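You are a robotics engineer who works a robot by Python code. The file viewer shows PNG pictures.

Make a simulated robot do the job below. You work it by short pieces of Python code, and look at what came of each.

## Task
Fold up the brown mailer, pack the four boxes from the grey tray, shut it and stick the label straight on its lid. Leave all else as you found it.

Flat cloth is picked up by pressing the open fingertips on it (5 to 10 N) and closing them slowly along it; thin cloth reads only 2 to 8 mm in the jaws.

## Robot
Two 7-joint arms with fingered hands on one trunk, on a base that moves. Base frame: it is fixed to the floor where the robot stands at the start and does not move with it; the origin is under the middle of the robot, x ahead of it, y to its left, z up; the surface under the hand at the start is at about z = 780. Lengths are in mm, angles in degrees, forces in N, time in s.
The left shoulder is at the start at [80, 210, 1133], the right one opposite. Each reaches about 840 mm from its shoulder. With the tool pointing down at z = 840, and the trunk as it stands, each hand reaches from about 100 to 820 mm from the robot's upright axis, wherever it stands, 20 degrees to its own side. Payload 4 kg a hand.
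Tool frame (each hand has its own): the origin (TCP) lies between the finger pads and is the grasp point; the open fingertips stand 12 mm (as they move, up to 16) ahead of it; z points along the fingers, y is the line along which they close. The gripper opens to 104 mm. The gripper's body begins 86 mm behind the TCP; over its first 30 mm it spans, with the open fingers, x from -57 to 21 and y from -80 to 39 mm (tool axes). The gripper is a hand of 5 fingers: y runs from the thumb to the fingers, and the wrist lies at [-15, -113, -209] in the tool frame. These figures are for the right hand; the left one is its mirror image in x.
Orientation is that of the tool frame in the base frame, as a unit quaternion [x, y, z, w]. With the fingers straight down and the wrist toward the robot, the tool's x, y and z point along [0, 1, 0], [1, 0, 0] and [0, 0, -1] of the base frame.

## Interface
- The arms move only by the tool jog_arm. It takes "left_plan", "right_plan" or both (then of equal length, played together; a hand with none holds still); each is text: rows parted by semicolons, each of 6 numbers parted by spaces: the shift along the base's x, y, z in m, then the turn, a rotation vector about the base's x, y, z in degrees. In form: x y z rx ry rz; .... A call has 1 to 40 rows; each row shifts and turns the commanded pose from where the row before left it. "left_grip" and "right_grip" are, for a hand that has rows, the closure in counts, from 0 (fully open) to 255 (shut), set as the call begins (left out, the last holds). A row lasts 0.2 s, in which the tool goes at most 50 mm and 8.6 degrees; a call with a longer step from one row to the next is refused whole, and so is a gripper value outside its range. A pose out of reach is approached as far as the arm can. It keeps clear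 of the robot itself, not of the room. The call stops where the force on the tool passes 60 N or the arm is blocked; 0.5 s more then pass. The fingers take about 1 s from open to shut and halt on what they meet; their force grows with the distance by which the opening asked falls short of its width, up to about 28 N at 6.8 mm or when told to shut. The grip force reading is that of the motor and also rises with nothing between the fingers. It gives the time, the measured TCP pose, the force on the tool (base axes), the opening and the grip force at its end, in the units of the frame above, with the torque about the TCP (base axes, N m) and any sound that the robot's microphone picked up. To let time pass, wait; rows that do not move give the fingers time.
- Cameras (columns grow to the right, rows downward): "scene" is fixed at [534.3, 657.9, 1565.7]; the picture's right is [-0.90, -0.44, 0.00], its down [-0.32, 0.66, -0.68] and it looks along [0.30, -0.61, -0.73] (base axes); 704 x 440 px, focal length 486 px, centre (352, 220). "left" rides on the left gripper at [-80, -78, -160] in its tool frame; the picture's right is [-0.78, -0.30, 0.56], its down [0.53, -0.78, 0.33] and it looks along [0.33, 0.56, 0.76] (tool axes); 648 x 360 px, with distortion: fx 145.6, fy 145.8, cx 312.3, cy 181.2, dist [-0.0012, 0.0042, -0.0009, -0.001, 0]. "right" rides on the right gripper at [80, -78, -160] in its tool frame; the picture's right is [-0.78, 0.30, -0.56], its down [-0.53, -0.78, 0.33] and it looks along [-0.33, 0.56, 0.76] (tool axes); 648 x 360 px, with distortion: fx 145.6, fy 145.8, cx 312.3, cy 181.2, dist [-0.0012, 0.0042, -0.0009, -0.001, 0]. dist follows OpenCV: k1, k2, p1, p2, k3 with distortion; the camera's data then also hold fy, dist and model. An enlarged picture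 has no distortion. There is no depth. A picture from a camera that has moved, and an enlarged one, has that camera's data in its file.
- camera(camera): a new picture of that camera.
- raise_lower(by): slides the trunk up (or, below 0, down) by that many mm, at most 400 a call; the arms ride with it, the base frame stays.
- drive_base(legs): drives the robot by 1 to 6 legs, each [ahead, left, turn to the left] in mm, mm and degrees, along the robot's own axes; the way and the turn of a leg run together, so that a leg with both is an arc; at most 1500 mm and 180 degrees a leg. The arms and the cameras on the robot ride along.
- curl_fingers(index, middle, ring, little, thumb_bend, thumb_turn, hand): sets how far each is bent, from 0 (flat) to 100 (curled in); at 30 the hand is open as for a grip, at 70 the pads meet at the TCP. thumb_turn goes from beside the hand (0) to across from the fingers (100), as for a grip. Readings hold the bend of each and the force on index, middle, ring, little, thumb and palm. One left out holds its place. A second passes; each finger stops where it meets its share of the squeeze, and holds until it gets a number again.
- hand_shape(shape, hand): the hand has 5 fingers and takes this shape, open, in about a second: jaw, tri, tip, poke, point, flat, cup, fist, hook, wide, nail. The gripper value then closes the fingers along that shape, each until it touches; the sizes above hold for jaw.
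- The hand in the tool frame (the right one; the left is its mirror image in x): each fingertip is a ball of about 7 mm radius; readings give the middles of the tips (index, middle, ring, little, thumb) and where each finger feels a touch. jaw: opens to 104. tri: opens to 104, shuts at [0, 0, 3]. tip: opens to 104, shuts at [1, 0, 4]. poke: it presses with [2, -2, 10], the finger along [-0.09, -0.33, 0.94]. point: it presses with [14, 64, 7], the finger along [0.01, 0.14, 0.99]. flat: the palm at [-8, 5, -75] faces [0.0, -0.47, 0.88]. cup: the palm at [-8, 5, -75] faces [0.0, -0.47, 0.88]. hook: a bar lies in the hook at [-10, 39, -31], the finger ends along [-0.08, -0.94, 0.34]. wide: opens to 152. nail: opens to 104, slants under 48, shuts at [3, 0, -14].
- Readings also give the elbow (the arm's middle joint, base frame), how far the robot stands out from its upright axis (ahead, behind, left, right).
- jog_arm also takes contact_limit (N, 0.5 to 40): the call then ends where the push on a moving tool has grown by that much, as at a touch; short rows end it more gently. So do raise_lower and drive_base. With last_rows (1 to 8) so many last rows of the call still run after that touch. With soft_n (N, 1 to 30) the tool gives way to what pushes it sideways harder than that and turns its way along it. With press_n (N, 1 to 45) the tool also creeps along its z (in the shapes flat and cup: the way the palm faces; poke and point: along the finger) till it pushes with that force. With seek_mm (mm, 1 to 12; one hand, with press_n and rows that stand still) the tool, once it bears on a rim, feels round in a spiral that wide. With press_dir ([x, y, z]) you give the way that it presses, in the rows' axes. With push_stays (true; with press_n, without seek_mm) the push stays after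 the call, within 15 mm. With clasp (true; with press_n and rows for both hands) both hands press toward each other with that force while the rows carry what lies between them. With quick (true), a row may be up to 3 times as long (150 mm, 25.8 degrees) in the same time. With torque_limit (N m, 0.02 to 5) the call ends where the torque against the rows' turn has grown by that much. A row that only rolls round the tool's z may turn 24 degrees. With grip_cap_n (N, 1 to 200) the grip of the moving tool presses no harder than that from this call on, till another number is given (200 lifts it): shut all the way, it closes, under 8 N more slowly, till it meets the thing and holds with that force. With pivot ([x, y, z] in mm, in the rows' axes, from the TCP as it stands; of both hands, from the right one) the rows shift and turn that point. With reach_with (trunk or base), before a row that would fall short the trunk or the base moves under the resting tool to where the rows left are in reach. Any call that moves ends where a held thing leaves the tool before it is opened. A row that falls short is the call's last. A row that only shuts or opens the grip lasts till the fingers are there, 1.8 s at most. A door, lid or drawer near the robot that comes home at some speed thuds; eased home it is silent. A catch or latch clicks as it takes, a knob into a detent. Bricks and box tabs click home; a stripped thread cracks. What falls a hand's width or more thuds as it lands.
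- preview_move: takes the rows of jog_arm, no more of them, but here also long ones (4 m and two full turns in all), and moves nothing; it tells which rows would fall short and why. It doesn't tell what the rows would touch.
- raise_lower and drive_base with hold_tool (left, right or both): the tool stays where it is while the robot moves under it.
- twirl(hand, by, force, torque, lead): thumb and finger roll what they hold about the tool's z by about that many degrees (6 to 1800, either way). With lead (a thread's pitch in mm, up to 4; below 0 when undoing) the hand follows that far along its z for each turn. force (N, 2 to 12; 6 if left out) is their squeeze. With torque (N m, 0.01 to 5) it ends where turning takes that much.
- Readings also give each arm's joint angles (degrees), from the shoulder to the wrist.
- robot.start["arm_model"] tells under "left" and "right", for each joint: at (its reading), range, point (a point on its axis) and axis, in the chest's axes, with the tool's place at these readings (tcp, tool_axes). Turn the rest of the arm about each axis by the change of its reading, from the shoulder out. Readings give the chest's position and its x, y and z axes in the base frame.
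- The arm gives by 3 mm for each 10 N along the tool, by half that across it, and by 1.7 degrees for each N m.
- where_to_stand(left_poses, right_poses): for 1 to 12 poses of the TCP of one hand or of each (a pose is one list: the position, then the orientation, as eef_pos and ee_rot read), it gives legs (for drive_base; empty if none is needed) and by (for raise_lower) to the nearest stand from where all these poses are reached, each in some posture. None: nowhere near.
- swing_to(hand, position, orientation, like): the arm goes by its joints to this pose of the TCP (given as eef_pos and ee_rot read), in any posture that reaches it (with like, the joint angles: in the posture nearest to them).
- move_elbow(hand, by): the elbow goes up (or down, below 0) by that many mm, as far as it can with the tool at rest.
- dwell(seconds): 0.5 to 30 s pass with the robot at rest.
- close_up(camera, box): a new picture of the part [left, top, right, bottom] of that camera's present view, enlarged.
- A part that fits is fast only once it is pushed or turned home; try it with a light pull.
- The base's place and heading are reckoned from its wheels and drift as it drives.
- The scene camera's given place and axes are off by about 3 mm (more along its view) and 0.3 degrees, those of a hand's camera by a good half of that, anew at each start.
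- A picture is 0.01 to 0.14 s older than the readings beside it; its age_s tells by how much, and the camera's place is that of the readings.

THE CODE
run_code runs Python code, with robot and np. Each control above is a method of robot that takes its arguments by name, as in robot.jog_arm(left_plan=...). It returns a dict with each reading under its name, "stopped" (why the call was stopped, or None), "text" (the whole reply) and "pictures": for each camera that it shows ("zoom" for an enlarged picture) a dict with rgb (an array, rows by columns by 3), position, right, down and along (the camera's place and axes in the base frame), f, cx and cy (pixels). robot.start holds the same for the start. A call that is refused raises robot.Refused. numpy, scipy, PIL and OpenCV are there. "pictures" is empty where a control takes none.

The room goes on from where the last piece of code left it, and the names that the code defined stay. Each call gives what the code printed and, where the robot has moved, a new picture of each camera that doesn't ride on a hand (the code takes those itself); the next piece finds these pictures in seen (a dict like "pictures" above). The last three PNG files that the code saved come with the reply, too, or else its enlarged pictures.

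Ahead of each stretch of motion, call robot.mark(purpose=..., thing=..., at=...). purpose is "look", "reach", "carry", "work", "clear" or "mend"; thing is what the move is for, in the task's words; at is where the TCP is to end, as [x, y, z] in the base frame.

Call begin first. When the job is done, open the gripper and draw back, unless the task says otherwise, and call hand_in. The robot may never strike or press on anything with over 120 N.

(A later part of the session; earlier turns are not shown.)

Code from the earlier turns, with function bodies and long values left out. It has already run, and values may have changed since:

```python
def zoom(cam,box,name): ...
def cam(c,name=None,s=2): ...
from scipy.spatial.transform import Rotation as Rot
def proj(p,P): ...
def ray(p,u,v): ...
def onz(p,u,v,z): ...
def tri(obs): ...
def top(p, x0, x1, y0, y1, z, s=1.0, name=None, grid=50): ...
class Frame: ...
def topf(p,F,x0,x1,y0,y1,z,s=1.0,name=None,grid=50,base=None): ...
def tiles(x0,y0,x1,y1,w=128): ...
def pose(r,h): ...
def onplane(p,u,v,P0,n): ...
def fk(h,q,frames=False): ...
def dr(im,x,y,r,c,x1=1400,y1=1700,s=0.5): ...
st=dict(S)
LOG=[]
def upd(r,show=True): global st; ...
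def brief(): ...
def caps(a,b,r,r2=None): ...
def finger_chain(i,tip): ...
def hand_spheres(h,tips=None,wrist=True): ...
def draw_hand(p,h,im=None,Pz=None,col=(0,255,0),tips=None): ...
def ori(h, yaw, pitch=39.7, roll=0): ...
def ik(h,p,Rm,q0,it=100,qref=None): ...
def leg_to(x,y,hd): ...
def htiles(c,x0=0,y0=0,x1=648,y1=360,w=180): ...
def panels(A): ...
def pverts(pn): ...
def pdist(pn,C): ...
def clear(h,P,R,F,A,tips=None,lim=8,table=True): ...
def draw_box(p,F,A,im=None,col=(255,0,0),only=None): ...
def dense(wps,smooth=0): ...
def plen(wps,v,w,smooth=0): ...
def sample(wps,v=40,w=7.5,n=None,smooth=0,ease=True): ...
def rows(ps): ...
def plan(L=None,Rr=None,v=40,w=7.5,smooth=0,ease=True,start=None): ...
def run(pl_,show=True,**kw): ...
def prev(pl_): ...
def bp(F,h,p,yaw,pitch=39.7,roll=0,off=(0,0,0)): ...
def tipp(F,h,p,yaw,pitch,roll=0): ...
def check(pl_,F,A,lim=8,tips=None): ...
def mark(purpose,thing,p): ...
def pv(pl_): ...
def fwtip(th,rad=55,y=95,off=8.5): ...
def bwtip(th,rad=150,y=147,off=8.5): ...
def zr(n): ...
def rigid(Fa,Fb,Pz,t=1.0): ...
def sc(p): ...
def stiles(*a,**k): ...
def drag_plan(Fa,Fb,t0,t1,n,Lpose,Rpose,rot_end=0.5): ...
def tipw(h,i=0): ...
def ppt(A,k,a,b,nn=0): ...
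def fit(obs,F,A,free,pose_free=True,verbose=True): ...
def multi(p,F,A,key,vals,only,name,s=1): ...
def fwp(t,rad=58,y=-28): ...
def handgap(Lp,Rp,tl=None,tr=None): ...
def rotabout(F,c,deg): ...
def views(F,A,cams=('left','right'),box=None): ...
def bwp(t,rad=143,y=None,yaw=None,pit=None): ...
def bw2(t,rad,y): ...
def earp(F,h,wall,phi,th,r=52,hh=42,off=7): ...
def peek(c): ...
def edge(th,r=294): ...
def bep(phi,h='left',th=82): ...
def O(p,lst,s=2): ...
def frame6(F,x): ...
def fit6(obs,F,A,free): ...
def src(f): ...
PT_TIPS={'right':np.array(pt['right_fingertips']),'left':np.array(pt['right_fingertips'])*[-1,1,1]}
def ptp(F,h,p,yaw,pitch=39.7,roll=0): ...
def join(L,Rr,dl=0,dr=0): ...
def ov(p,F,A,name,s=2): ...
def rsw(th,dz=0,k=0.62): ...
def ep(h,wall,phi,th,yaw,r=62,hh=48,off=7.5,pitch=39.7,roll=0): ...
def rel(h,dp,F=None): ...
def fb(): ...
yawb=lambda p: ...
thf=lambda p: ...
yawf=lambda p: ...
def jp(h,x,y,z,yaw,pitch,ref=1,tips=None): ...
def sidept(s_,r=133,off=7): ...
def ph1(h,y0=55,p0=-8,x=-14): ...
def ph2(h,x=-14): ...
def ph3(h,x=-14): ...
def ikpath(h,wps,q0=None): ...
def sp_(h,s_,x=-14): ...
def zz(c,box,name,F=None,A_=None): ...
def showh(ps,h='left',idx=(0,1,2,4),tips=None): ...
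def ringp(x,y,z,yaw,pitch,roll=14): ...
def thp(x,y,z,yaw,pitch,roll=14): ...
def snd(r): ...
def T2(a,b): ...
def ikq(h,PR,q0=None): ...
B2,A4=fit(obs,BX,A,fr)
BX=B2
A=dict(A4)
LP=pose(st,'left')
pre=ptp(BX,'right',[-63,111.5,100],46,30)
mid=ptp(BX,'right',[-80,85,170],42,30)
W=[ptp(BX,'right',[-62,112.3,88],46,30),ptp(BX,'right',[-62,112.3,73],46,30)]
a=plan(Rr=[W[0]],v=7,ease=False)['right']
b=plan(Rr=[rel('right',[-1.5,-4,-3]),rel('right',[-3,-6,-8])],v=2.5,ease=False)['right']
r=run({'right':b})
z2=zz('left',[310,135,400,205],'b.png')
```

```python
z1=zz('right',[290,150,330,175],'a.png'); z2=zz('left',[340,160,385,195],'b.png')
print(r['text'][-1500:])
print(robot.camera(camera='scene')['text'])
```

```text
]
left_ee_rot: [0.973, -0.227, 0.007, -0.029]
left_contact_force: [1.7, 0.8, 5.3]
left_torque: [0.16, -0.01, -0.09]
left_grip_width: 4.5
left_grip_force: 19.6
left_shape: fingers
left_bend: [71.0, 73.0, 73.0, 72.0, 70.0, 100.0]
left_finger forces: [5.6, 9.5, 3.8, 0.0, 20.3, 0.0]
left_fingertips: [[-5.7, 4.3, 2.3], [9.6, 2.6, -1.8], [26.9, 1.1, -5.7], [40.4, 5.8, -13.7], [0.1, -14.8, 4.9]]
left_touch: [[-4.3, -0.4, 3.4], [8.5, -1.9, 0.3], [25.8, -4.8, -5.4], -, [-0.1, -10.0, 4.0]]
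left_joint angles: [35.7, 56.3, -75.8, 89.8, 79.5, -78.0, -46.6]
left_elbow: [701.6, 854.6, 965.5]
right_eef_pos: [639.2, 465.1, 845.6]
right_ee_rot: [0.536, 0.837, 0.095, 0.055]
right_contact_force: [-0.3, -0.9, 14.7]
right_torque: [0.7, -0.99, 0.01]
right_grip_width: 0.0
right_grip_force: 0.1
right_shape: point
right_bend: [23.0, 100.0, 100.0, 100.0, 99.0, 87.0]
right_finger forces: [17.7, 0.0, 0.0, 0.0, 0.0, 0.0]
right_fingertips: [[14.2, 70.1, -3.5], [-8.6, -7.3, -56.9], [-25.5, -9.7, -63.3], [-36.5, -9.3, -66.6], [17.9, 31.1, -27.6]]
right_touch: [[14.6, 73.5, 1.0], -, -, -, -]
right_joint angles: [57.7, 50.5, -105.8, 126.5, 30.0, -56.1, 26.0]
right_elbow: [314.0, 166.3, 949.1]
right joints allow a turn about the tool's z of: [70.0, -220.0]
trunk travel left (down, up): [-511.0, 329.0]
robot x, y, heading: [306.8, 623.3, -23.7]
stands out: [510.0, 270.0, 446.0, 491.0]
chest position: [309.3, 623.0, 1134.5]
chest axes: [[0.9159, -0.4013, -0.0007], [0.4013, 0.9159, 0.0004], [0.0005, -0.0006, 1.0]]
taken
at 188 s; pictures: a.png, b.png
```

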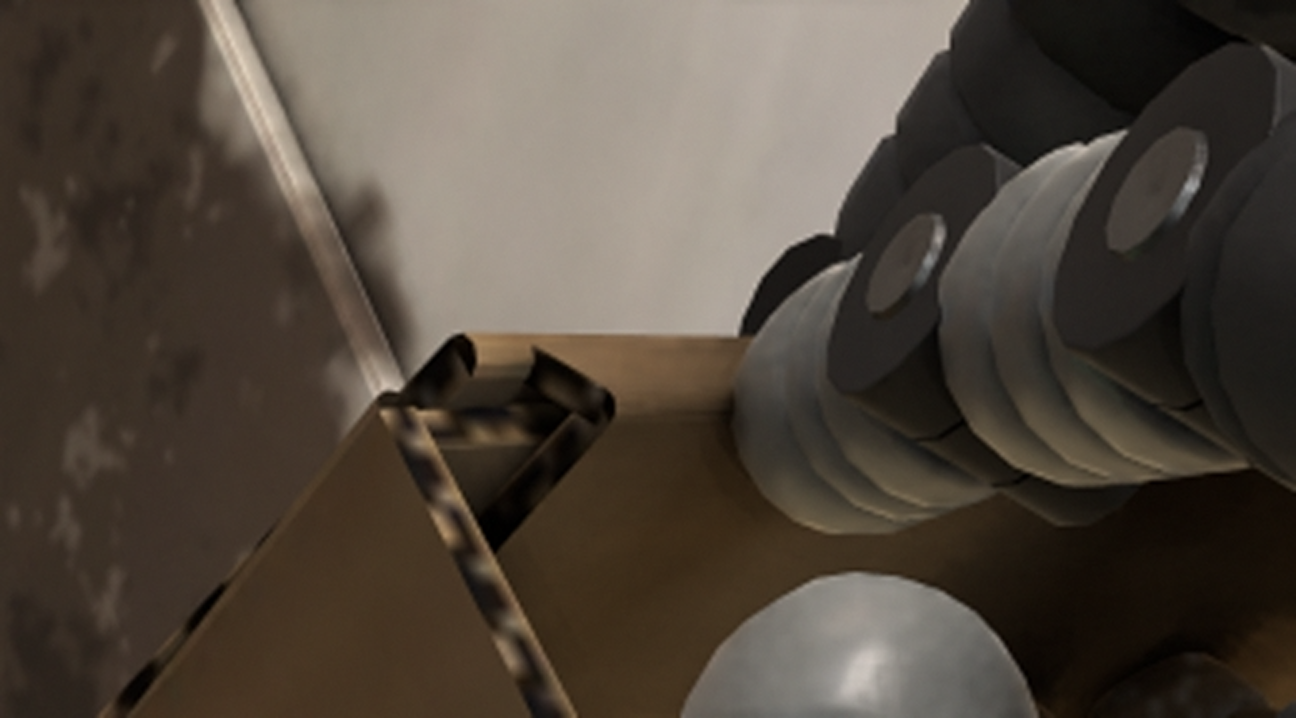

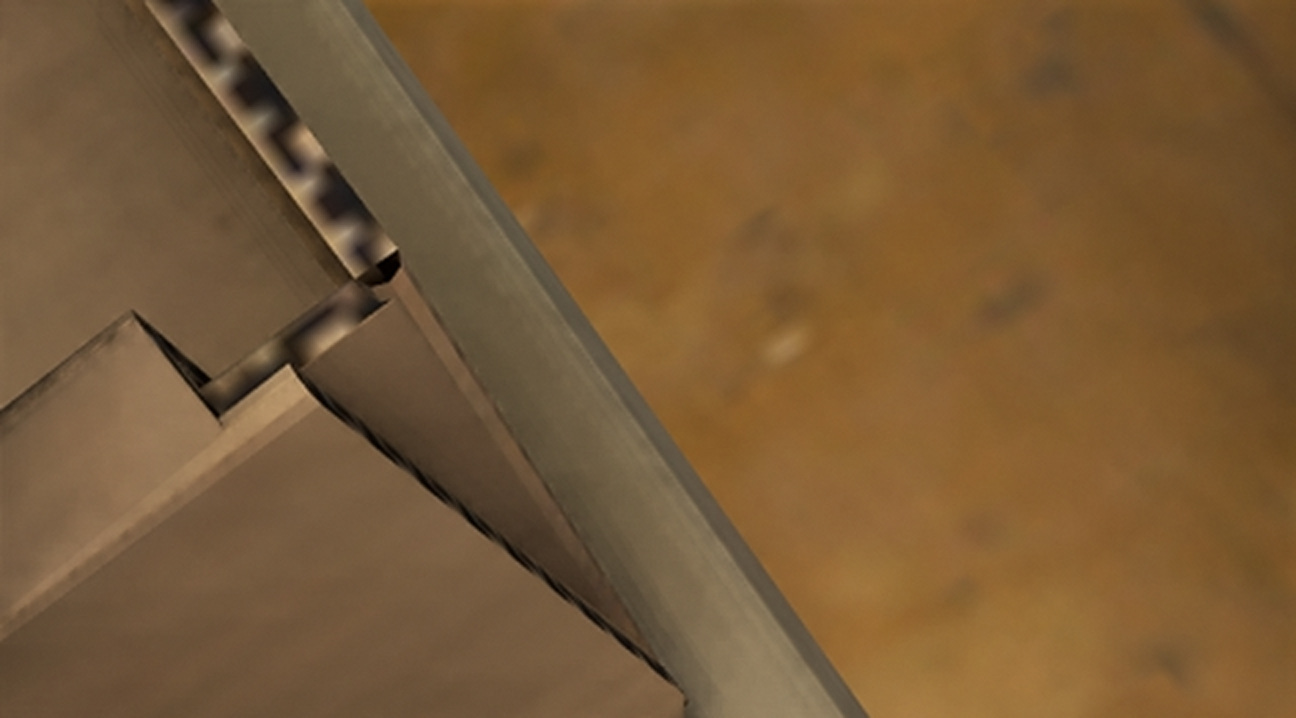

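```python
pts={n:T2(a,b) for n,a,b in[('rim/outer',(533,347),(220,418)),('rim/inner',(606,390),(132,312)),('outer top',(466,335),(290,364)),('fw corner out',(380,398),(399,251)),('fw corner in',(418,412),(355,278))]}
for k,v in pts.items(): print(k,v)
for n,z_ in(('R',z1),('L',z2)): print(n,BX.l(z_['position']).round())
# slope from each single view, with the end plane x fixed
for z_,a,b in((z1,(533,347),(606,390)),(z2,(220,418),(132,312))):
    out=[]
    for u,v in(a,b):
        d=BX.lv(ray(z_,u/2,v/2)); o=BX.l(z_['position']); out.append(o+d*(-73.5-o[0])/d[0])
    print(np.round(out,1))
```

```text
rim/outer [-73.4 118.6  77. ]
rim/inner [-73.5 113.4  80.5]
outer top [-77.8 119.   77.4]
fw corner out [-84.3 116.5  75.6]
fw corner in [-81.9 115.9  75.2]
R [-228.   28.  205.]
L [-93. 183. 203.]
[[-73.5 118.4  77.3]
 [-73.5 113.5  80.3]]
[[-73.5 118.9  77.4]
 [-73.5 113.8  81.5]]
at 188 s; pictures: none, as the robot has not moved
```

```python
P,R=pose(st,'right'); c=tipw('right'); ax=BX.wv([-np.sin(np.radians(46)),np.cos(np.radians(46)),0])
def rtgt(deg,dp):
    dR=Rot.from_rotvec(ax*np.radians(deg)); return c+dR.apply(P-c)+BX.wv(dp),dR*R
W=[rtgt(5,[0,0.3,-1]),rtgt(9,[0,0.5,-4.5])]
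print([handgap(pose(st,'left'),w) for w in W])
b=plan(Rr=W,v=3.5,w=2.5,ease=False)['right']
l=plan(L=[rel('left',[0,0,-3.5])],v=1.2,ease=False)['left']
r=run(join(l,b)); fb(); snd(r)
z1=zz('right',[280,140,350,185],'a.png'); z2=zz('left',[325,150,395,200],'b.png')
```

```text
[(18, np.str_('palm'), np.str_('i1')), (17, np.str_('palm'), np.str_('i1'))]
left err [-1.5 -3.2  0.7] [ 0.  -0.4 -0. ]
right err [2.3 1.2 4.1] [ 0.7 -1.6 -0.4]
t 189.1 stopped: None
  left [731.1, 488.2, 819.6] F [1.6, 1.4, 8.7] T [0.23, -0.04, -0.11] w 4.9 ff [5.8, 9.7, 4.0, 0.0, 22.0, 0.1] q [35.5, 56.2, -75.9, 89.7, 79.3, -77.8, -46.6]
  right [639.8, 465.9, 856.0] F [2.5, -2.3, 25.4] T [1.05, -1.53, -0.12] w 0.0 ff [26.1, 0.1, 0.0, 0.0, 0.0, 0.1] q [46.9, 54.4, -95.4, 124.7, 38.2, -67.5, 28.5]
  !! left_touch: [[-4.3, -0.6, 3.0], [9.1, -1.9, 0.2], [26.1, -3.7, -4.7], -, [1.3, -9.9, 4.2]]
  !! right_touch: [[12.6, 72.5, 3.5], -, -, -, -]
left F [1.  1.9 8.7] T [ 0.23  0.05 -0.11] tip [-26.  104.9  35.5] tcp [-19.9 108.6  38.1]
right F [ 3.2 -1.2 25.4] T [ 1.54 -1.04 -0.12] tip [-61.2 111.   82.7] tcp [-96.8  54.4  74.5]
SOUND [] []
at 190 s; pictures: scene, a.png, b.png
```

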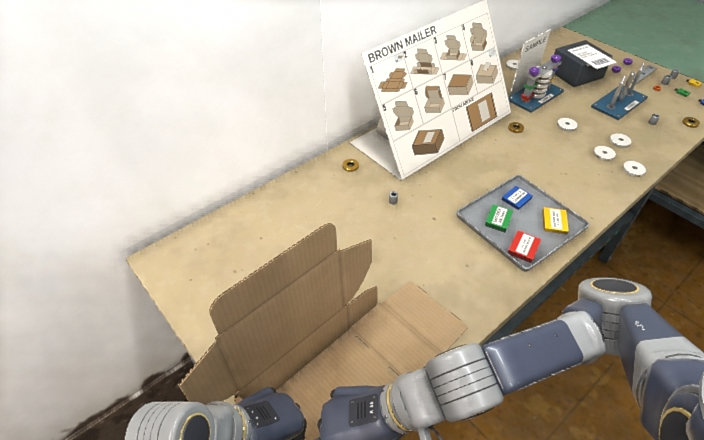

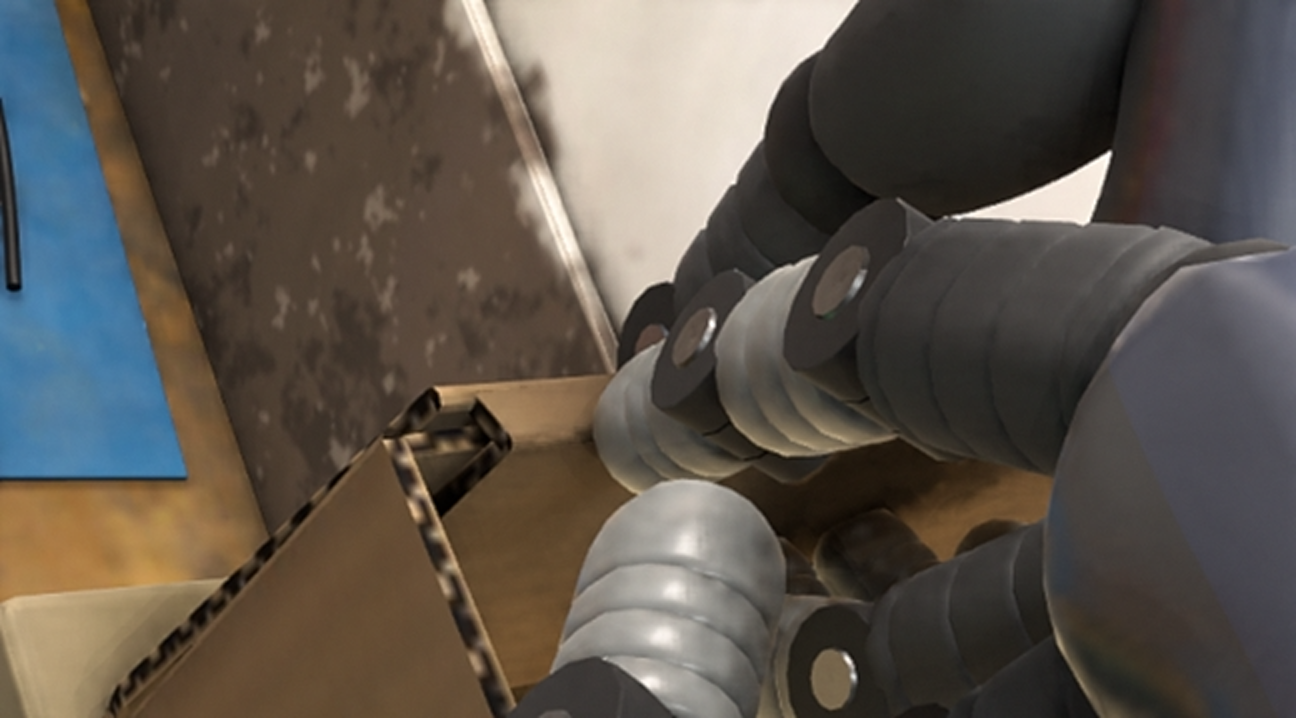

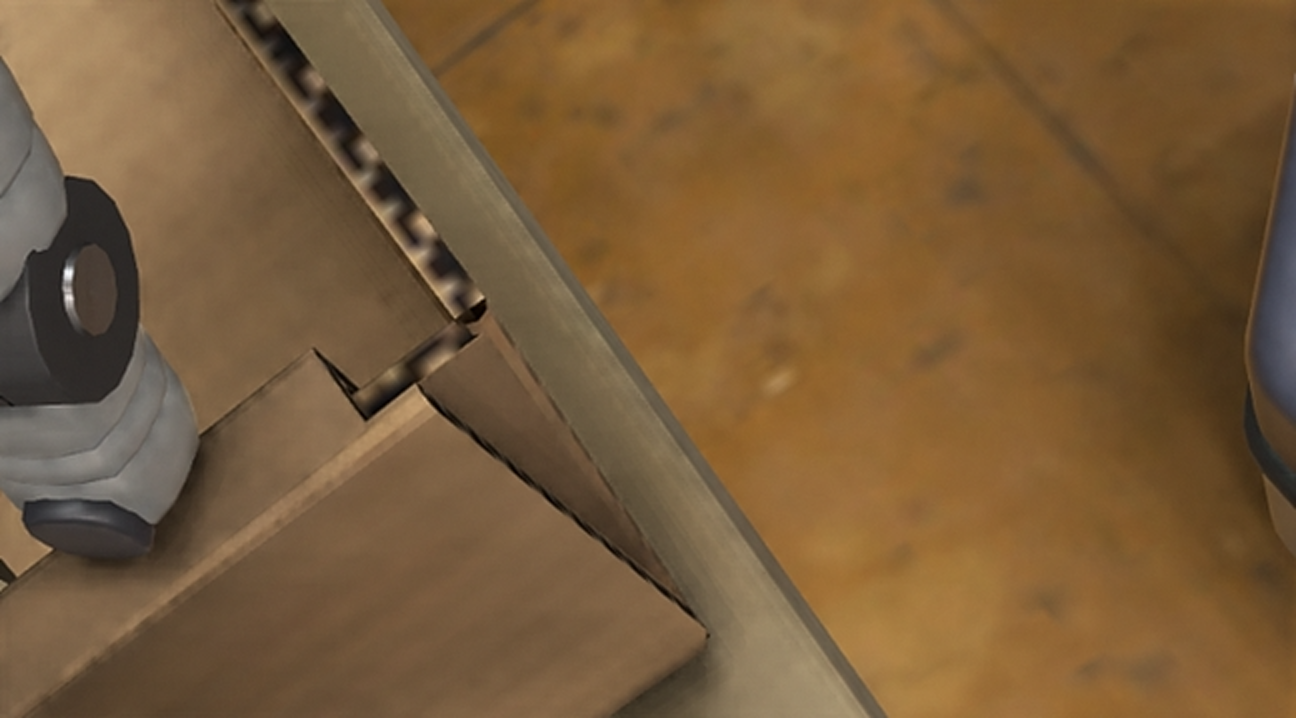

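```python
pts={n:T2(a,b) for n,a,b in[('rim/outer',(478,397),(365,420)),('rim/inner',(509,433),(313,347)),('outer top',(435,387),(417,384)),('fw corner out',(385,438),(486,300))]}
for k,v in pts.items(): print(k,v)
print(r['text'][:400])
print([k for k in r.keys() if not k.startswith(('left','right'))])
z3=zz('scene',[300,380,420,440],'c.png')
```

```text
rim/outer [-74.6 117.9  76.8]
rim/inner [-75.  112.6  79.4]
outer top [-79.3 118.8  77.5]
fw corner out [-85.6 115.4  75.2]
time_s: 189.1
left_eef_pos: [731.1, 488.2, 819.6]
left_ee_rot: [0.973, -0.227, 0.01, -0.03]
left_contact_force: [1.6, 1.4, 8.7]
left_torque: [0.23, -0.04, -0.11]
left_grip_width: 4.9
left_grip_force: 20.5
left_shape: fingers
left_bend: [71.0, 73.0, 73.0, 72.0, 70.0, 100.0]
left_finger forces: [5.8, 9.7, 4.0, 0.0, 22.0, 0.1]
left_fingertips: [[-5.7, 4.3, 2.3], [9.7, 2.9, -2.4], [26.9, 1.1, -5.7], [
['stopped', 'text', 'time_s', 'trunk travel left (down, up)', 'robot x, y, heading', 'stands out', 'chest position', 'chest axes', 'pictures']
at 190 s; pictures: c.png
```

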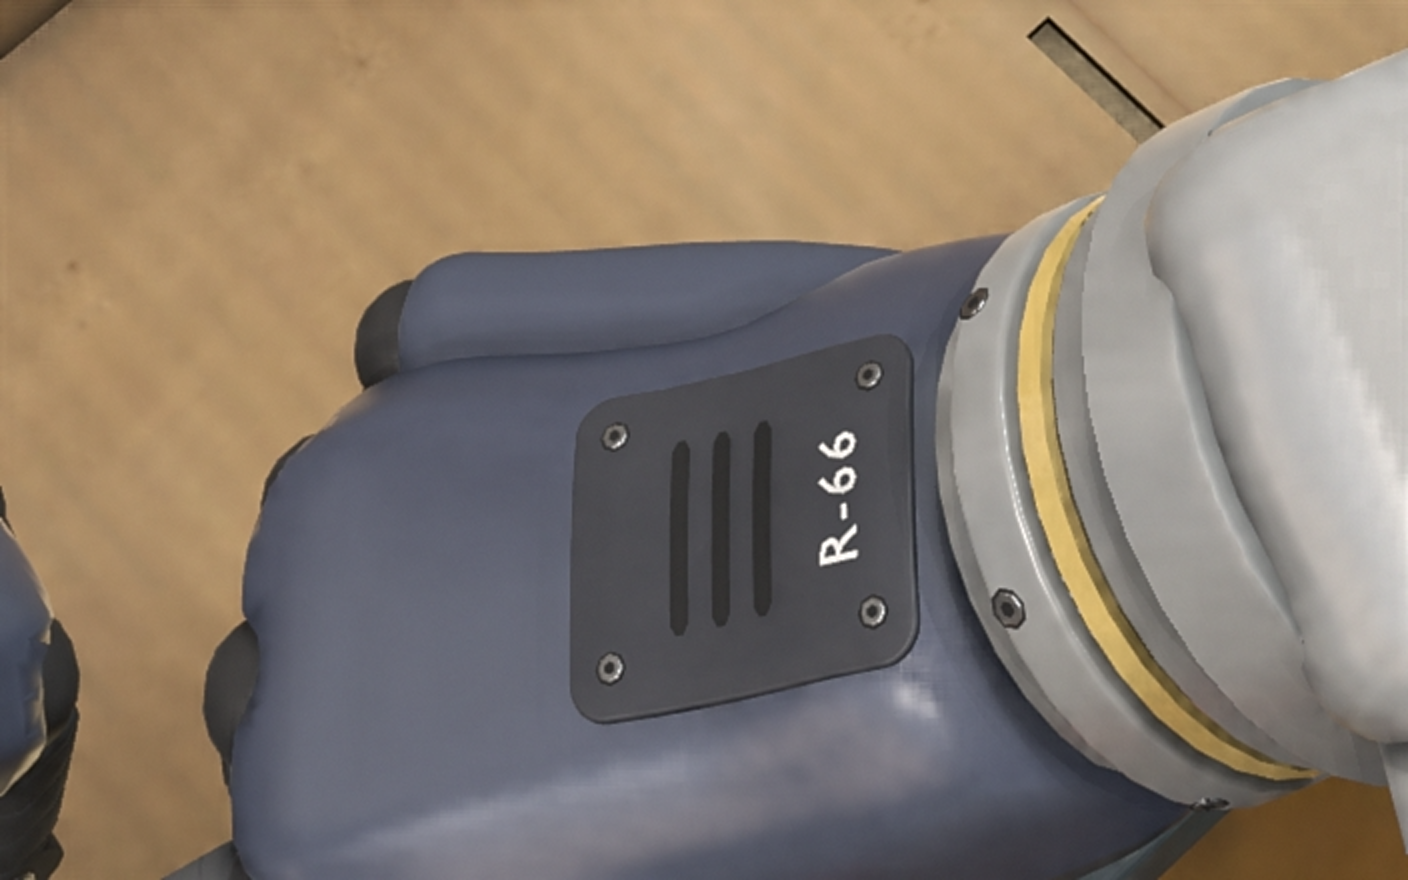

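```python
print([k for k in st.keys() if not k.startswith(('left_','right_'))])
import re
for l in LOG[50:]:
    ex=[x for x in l['text'].split('\n') if not re.match(r'(left|right|time|trunk|robot x|stands|chest)',x)]
    if ex: print(l['time_s'],ex)
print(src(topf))
z1=zoom('left',[255,95,320,160],'a.png')
z3=zoom('scene',[345,320,415,385],'c.png')
topf(z1,BX,-70,70,-135,-95,1.0,9,'a.png'); topf(sc(z3),BX,-70,70,-135,-95,1.0,9,'c.png')
```

```text
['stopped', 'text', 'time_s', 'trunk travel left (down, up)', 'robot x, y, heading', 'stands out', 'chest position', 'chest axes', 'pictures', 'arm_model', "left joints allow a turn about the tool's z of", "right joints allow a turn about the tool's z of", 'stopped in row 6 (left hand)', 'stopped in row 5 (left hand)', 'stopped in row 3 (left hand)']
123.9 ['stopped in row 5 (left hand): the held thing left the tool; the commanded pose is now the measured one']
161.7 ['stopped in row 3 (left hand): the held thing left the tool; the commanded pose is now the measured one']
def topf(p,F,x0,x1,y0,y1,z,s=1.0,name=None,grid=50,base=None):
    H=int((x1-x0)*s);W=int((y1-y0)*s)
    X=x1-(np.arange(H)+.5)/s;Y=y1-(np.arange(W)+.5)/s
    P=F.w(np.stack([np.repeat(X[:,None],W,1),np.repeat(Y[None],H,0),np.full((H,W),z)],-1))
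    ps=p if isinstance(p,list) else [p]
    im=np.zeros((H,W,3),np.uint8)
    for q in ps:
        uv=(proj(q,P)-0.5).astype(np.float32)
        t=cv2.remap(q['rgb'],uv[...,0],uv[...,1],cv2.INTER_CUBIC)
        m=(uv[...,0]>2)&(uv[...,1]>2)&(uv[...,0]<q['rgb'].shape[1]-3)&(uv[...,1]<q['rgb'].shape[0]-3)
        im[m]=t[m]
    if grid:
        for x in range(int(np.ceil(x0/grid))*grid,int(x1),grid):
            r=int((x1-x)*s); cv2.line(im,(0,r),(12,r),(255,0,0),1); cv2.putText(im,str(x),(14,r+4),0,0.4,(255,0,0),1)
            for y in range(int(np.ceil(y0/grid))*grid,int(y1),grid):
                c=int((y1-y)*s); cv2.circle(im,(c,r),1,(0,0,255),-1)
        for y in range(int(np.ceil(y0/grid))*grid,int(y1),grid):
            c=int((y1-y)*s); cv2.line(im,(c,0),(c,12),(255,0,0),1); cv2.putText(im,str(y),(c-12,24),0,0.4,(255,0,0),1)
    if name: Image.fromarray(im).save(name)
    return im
at 190 s; pictures: a.png, c.png
```

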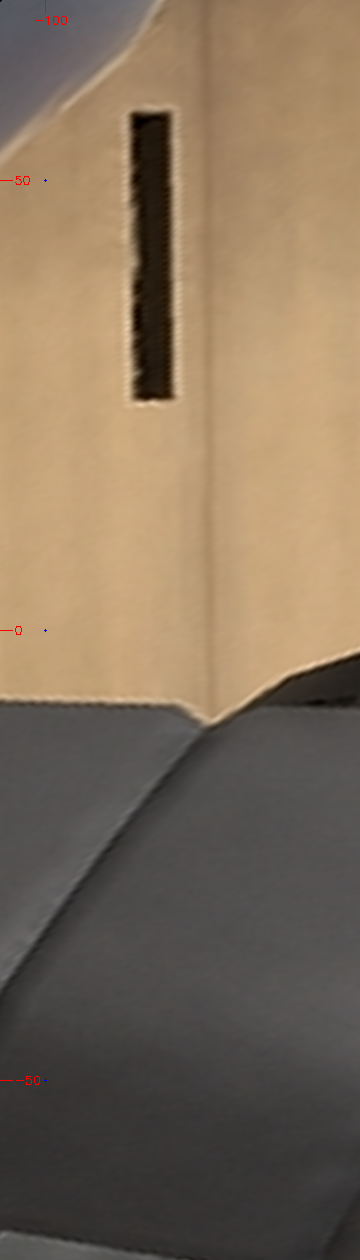

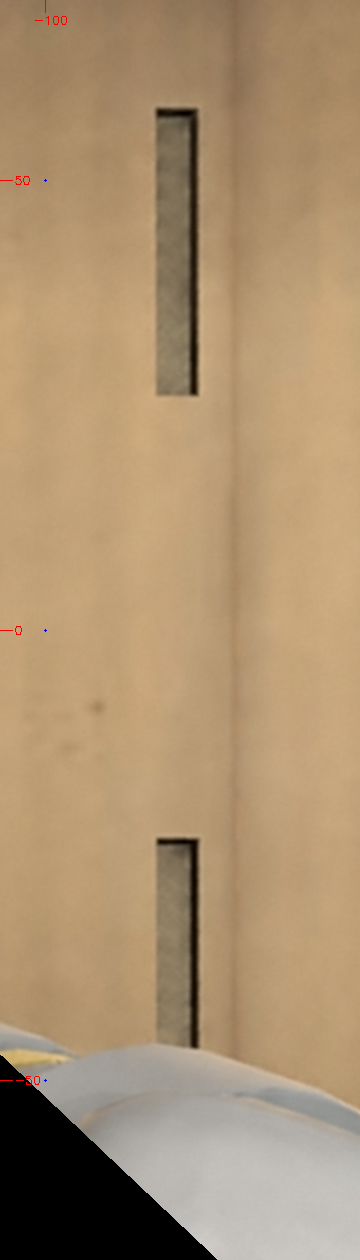

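```python
b=plan(Rr=[rel('right',[0,0.3,-2.5])],v=0.6,ease=False)['right']
n=len(b)-1; print(n)
r=upd(robot.jog_arm(left_plan=zr(4),grip_cap_n=7)); fb(); snd(r)
print(st['left_bend'],st['left_grip_force'],[x for x in r['text'].split('\n') if not re.match(r'(left|right|time|trunk|robot x|stands|chest)',x)])
z1=zz('right',[280,140,350,185],'a.png'); z2=zz('left',[325,150,395,200],'b.png')
```

```text
5
t 190.9 stopped: None
  left [732.2, 489.4, 818.2] F [-0.7, 0.8, 5.8] T [0.13, -0.03, -0.06] w 6.6 ff [3.1, 2.4, 2.9, 0.0, 9.0, 0.1] q [35.6, 56.0, -76.1, 89.8, 79.2, -77.7, -46.6]
  right [643.4, 465.2, 857.6] F [4.5, -0.6, 26.1] T [1.02, -1.44, -0.26] w 0.0 ff [26.2, 0.0, 0.1, 0.1, 0.1, 0.0] q [46.6, 54.4, -95.1, 124.6, 38.1, -67.7, 28.8]
  !! left_touch: [[-5.7, 0.3, 3.6], [9.7, -1.9, -0.7], [26.6, -2.7, -5.1], -, [1.3, -10.0, 4.4]]
  !! right_touch: [[12.7, 67.9, 4.6], -, -, -, -]
left F [-0.9  0.5  5.8] T [ 0.13  0.02 -0.06] tip [-25.  106.3  33.6] tcp [-19.4 110.1  36.7]
right F [ 4.4  1.1 26.1] T [ 1.48 -0.97 -0.26] tip [-59.3 110.3  82. ] tcp [-93.2  55.1  76.1]
SOUND [] []
[71.0, 72.0, 73.0, 72.0, 70.0, 100.0] 8.8 []
at 191 s; pictures: scene, a.png, b.png
```

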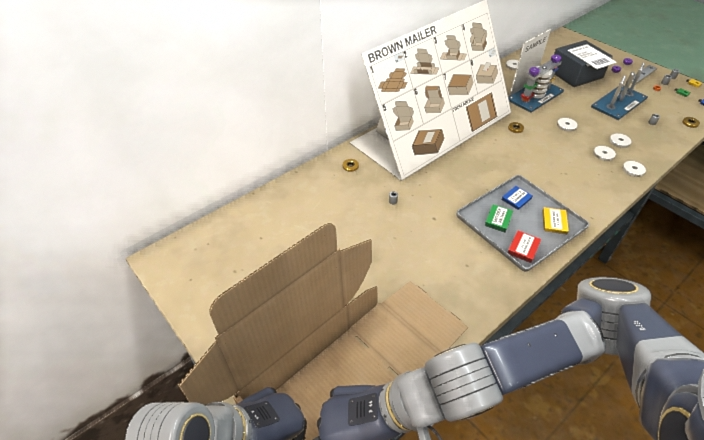

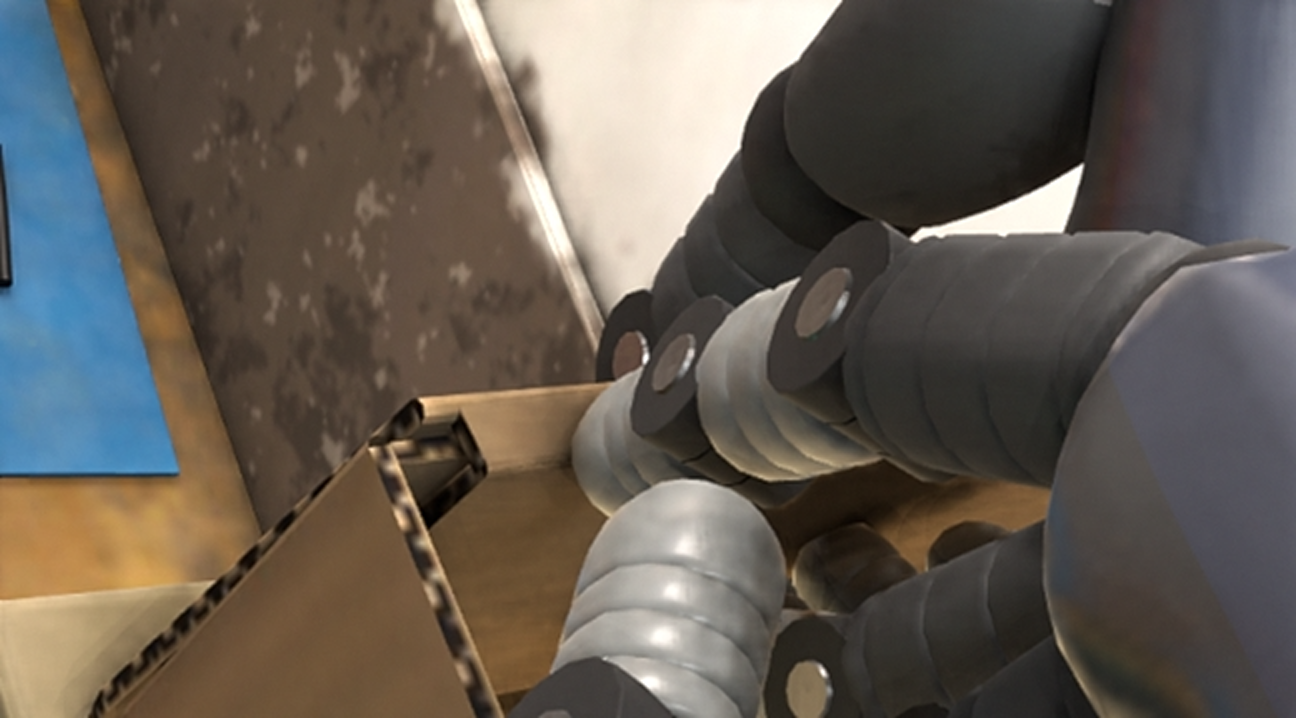

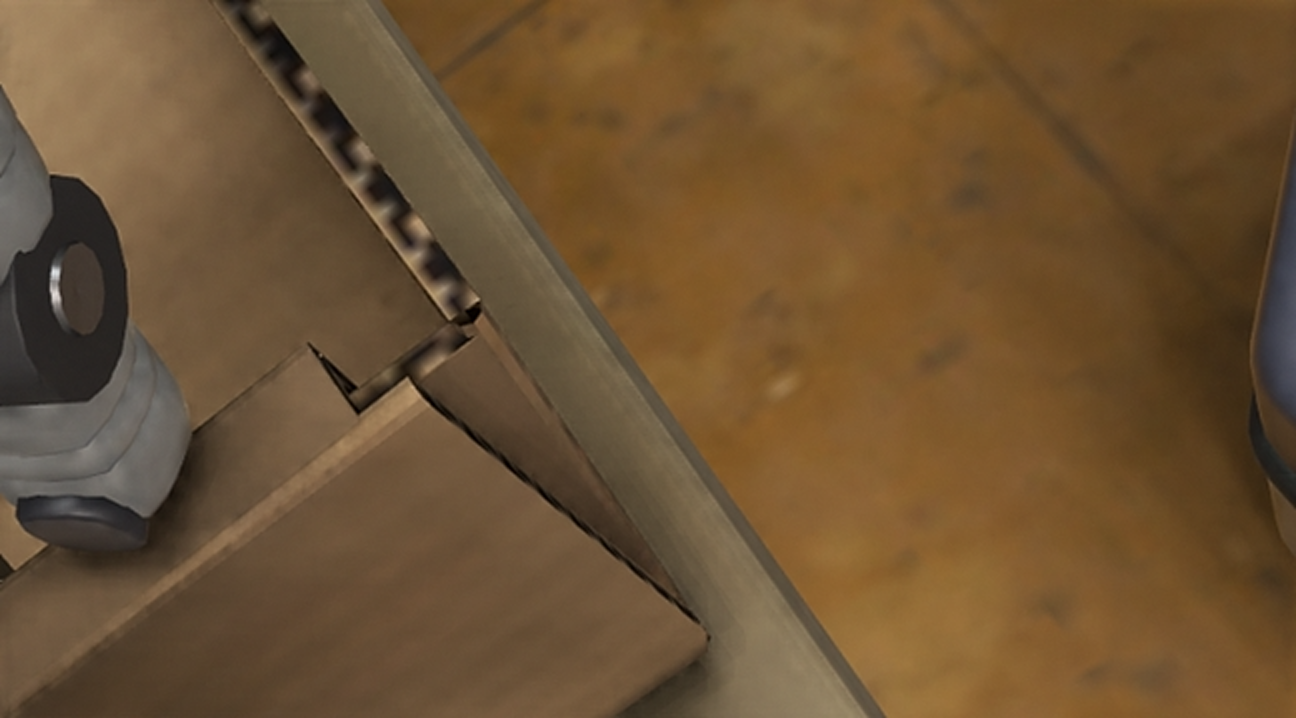

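```python
pts={n:T2(a,b) for n,a,b in[('rim/outer',(461,412),(358,414)),('rim/inner',(486,463),(309,343)),('outer top',(418,398),(410,378)),('fw corner out',(370,447),(481,302))]}
for k,v in pts.items(): print(k,v)
z1=zz('right',[270,150,370,260],'a.png',BX,{**A,'r1L':80,'r2L':99.5})
```

```text
rim/outer [-73.7 116.4  75.8]
rim/inner [-73.9 110.4  76.8]
outer top [-78.4 117.6  76.9]
fw corner out [-84.5 114.5  74.4]
at 191 s; pictures: a.png
```

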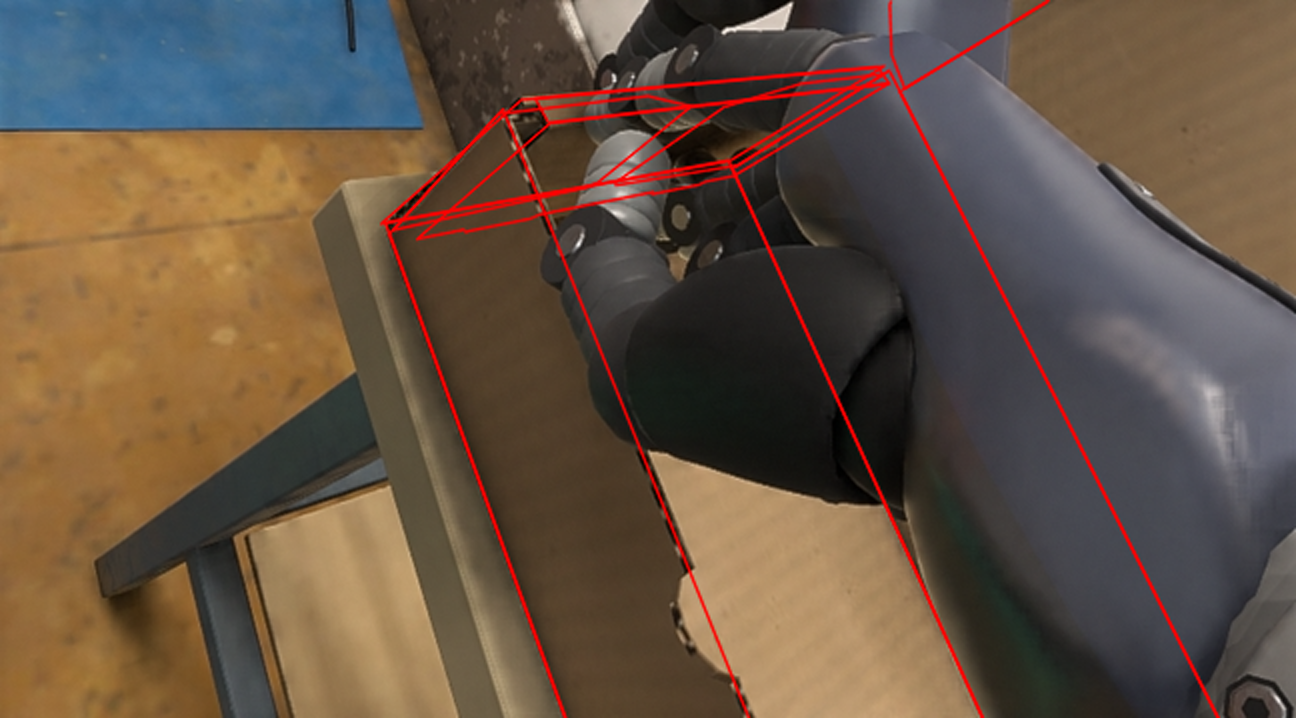

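```python
def extra(r): 
    e=[x for x in r['text'].split('\n') if not re.match(r'(left|right|time|trunk|robot x|stands|chest)',x)]
    if e: print('EXTRA',e)
b=plan(Rr=[rel('right',[0.5,1.0,-3])],v=1,ease=False)['right']
r=run({'right':b},False); fb(); extra(r)
z1=zz('right',[280,140,350,185],'a.png')
r=upd(robot.jog_arm(left_plan=zr(3),grip_cap_n=18)); fb(); extra(r)
z1=zz('right',[280,140,350,185],'c.png'); z2=zz('left',[325,150,395,200],'b.png')
```

```text
left F [1.1 0.3 4.7] T [ 0.08 -0.   -0.04] tip [-25.  106.1  33.2] tcp [-19.4 110.   36.3]
right F [ 4.  -1.5 28.9] T [ 1.69 -1.13 -0.23] tip [-60.1 110.8  80.9] tcp [-94.2  56.6  74.7]
t 192.9 stopped: None
  left [732.1, 489.3, 817.8] F [1.0, 0.0, 4.7] T [0.09, 0.0, -0.06] w 6.6 ff [2.9, 2.0, 2.7, 0.0, 8.4, 0.0] q [35.6, 55.9, -76.1, 89.7, 79.1, -77.6, -46.7]
  right [642.8, 467.2, 856.2] F [2.6, -2.2, 29.2] T [1.17, -1.65, -0.25] w 96.1 ff [29.6, 0.0, 0.0, 0.1, 0.0, 0.0] q [46.7, 54.1, -95.5, 124.6, 37.5, -67.2, 28.9]
  !! left_touch: [[-5.8, -1.6, 1.9], [10.5, -2.3, -1.0], [26.2, -3.6, -4.7], -, [1.4, -11.3, 4.0]]
  !! right_touch: [[12.3, 67.8, 4.9], -, -, -, -]
left F [0.9 0.4 4.7] T [ 0.08  0.03 -0.06] tip [-25.  106.1  33.2] tcp [-19.4 110.   36.3]
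right F [ 3.2 -1.1 29.2] T [ 1.69 -1.11 -0.25] tip [-60.8 109.3  81.3] tcp [-94.4  56.8  74.7]
at 193 s; pictures: scene, a.png, c.png, b.png
```

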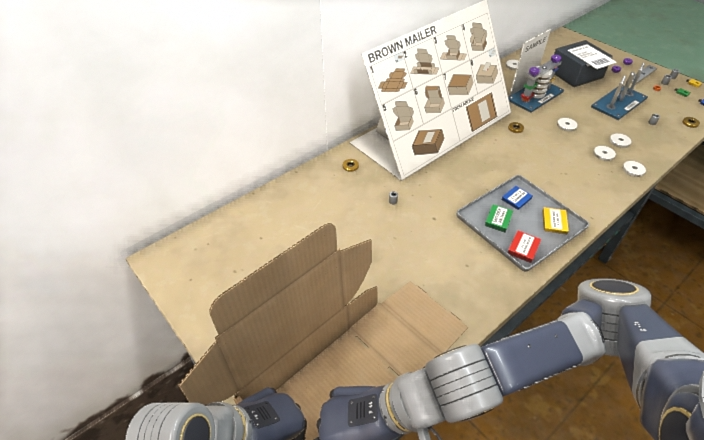

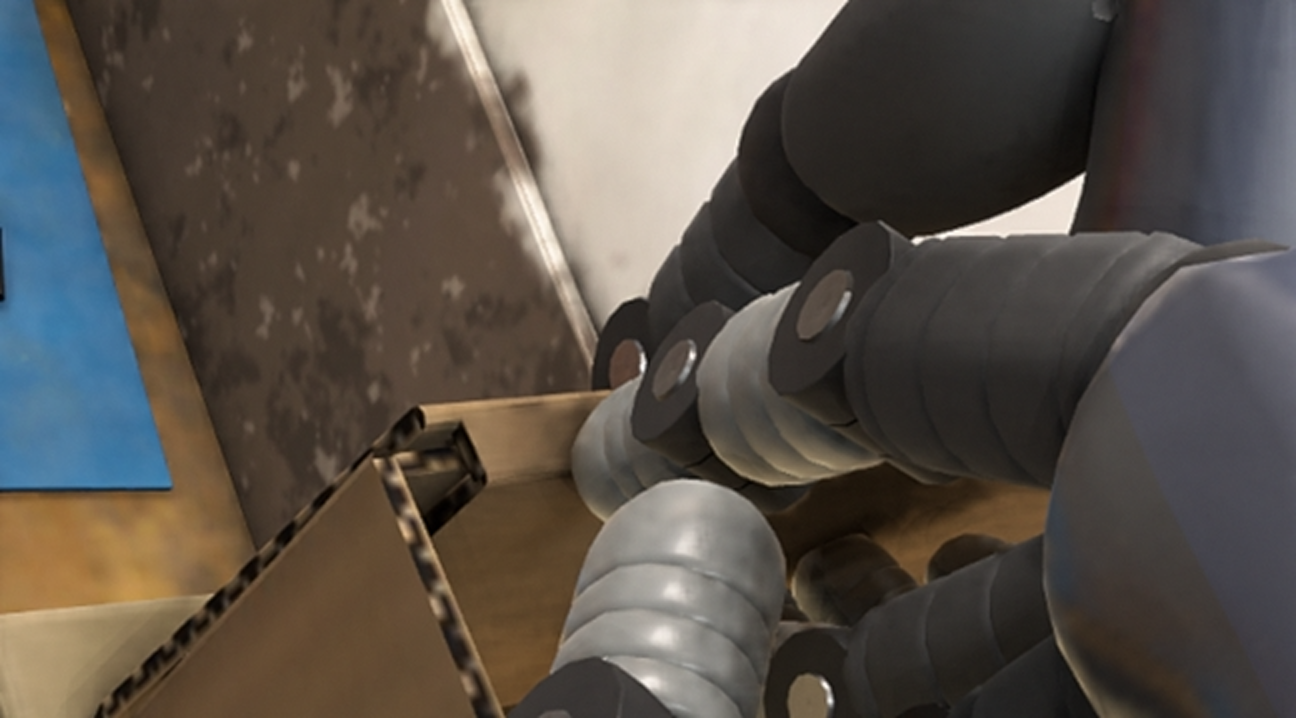

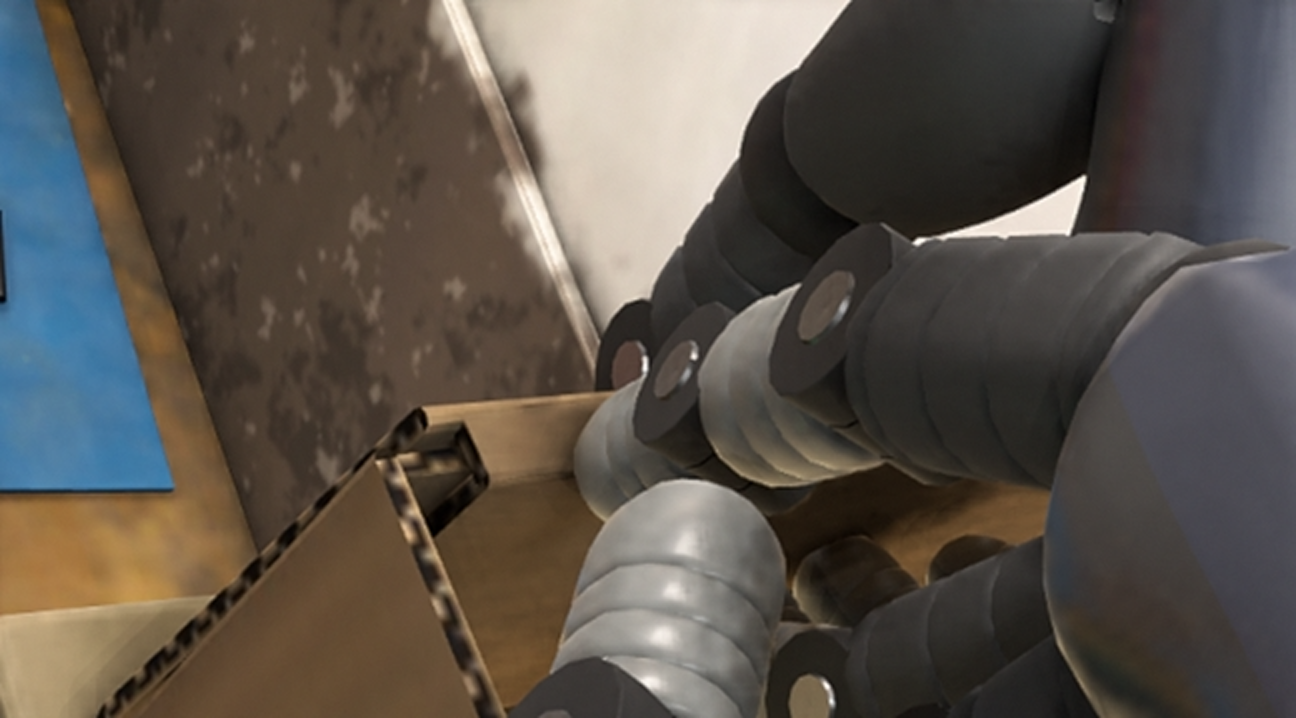

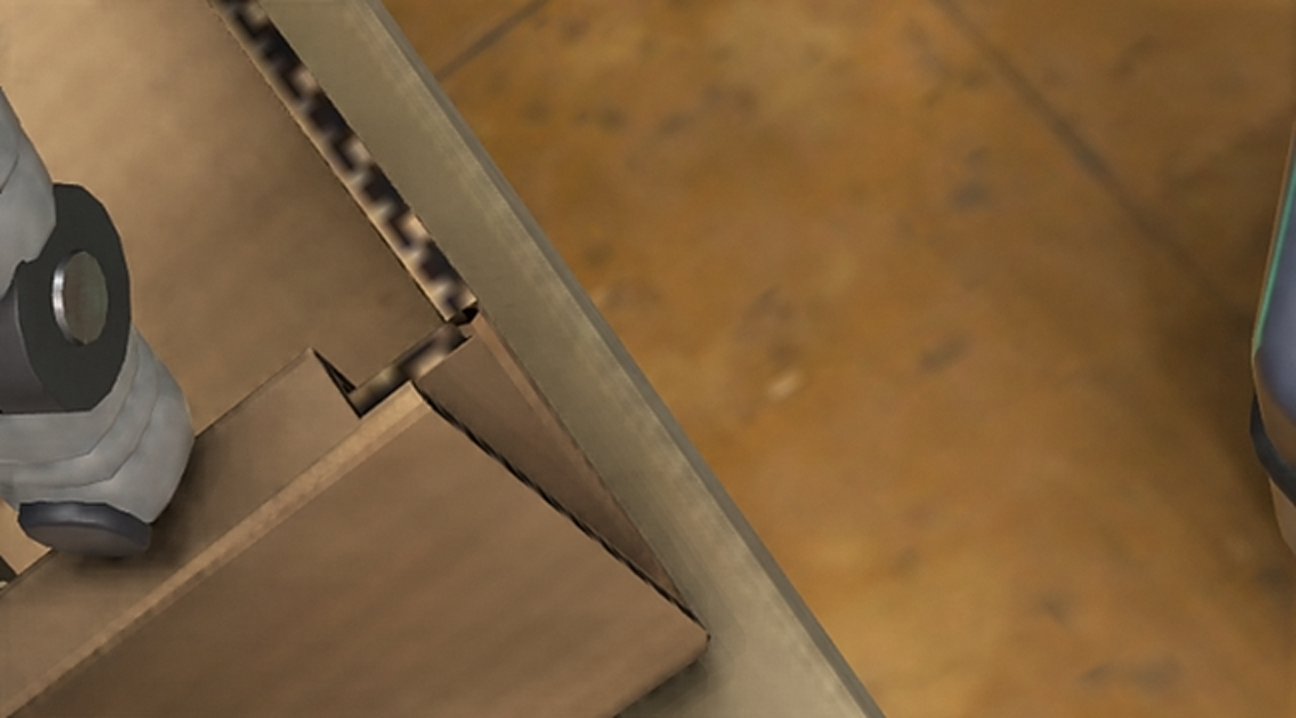

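```python
r=upd(robot.curl_fingers(hand='left',index=77,middle=77,ring=77,thumb_bend=74)); fb(); extra(r)
z1=zz('right',[280,140,350,185],'a.png'); z2=zz('left',[325,150,395,200],'b.png')
```

```text
t 193.8 stopped: None
  left [731.3, 489.3, 817.1] F [0.4, 0.2, 3.3] T [0.13, -0.01, -0.16] w 6.4 ff [5.2, 7.5, 5.5, 0.0, 18.2, 0.0] q [35.5, 56.0, -76.1, 89.5, 79.2, -77.7, -47.0]
  right [642.8, 467.1, 856.2] F [2.6, -3.0, 28.7] T [1.18, -1.66, -0.2] w 96.1 ff [29.5, 0.0, 0.0, 0.0, 0.1, 0.0] q [46.7, 54.1, -95.4, 124.6, 37.5, -67.2, 28.9]
  !! left_touch: [[-7.0, 0.0, 2.3], [13.3, -2.3, -0.6], [28.4, -4.4, -6.4], -, [0.4, -10.9, 3.8]]
  !! right_touch: [[12.9, 67.7, 5.1], -, -, -, -]
left F [0.3 0.3 3.3] T [ 0.12  0.04 -0.16] tip [-27.4 107.   32.8] tcp [-20.2 109.7  35.6]
right F [ 3.5 -1.8 28.7] T [ 1.71 -1.11 -0.2 ] tip [-60.7 110.4  81.4] tcp [-94.4  56.7  74.7]
at 194 s; pictures: scene, a.png, b.png
```

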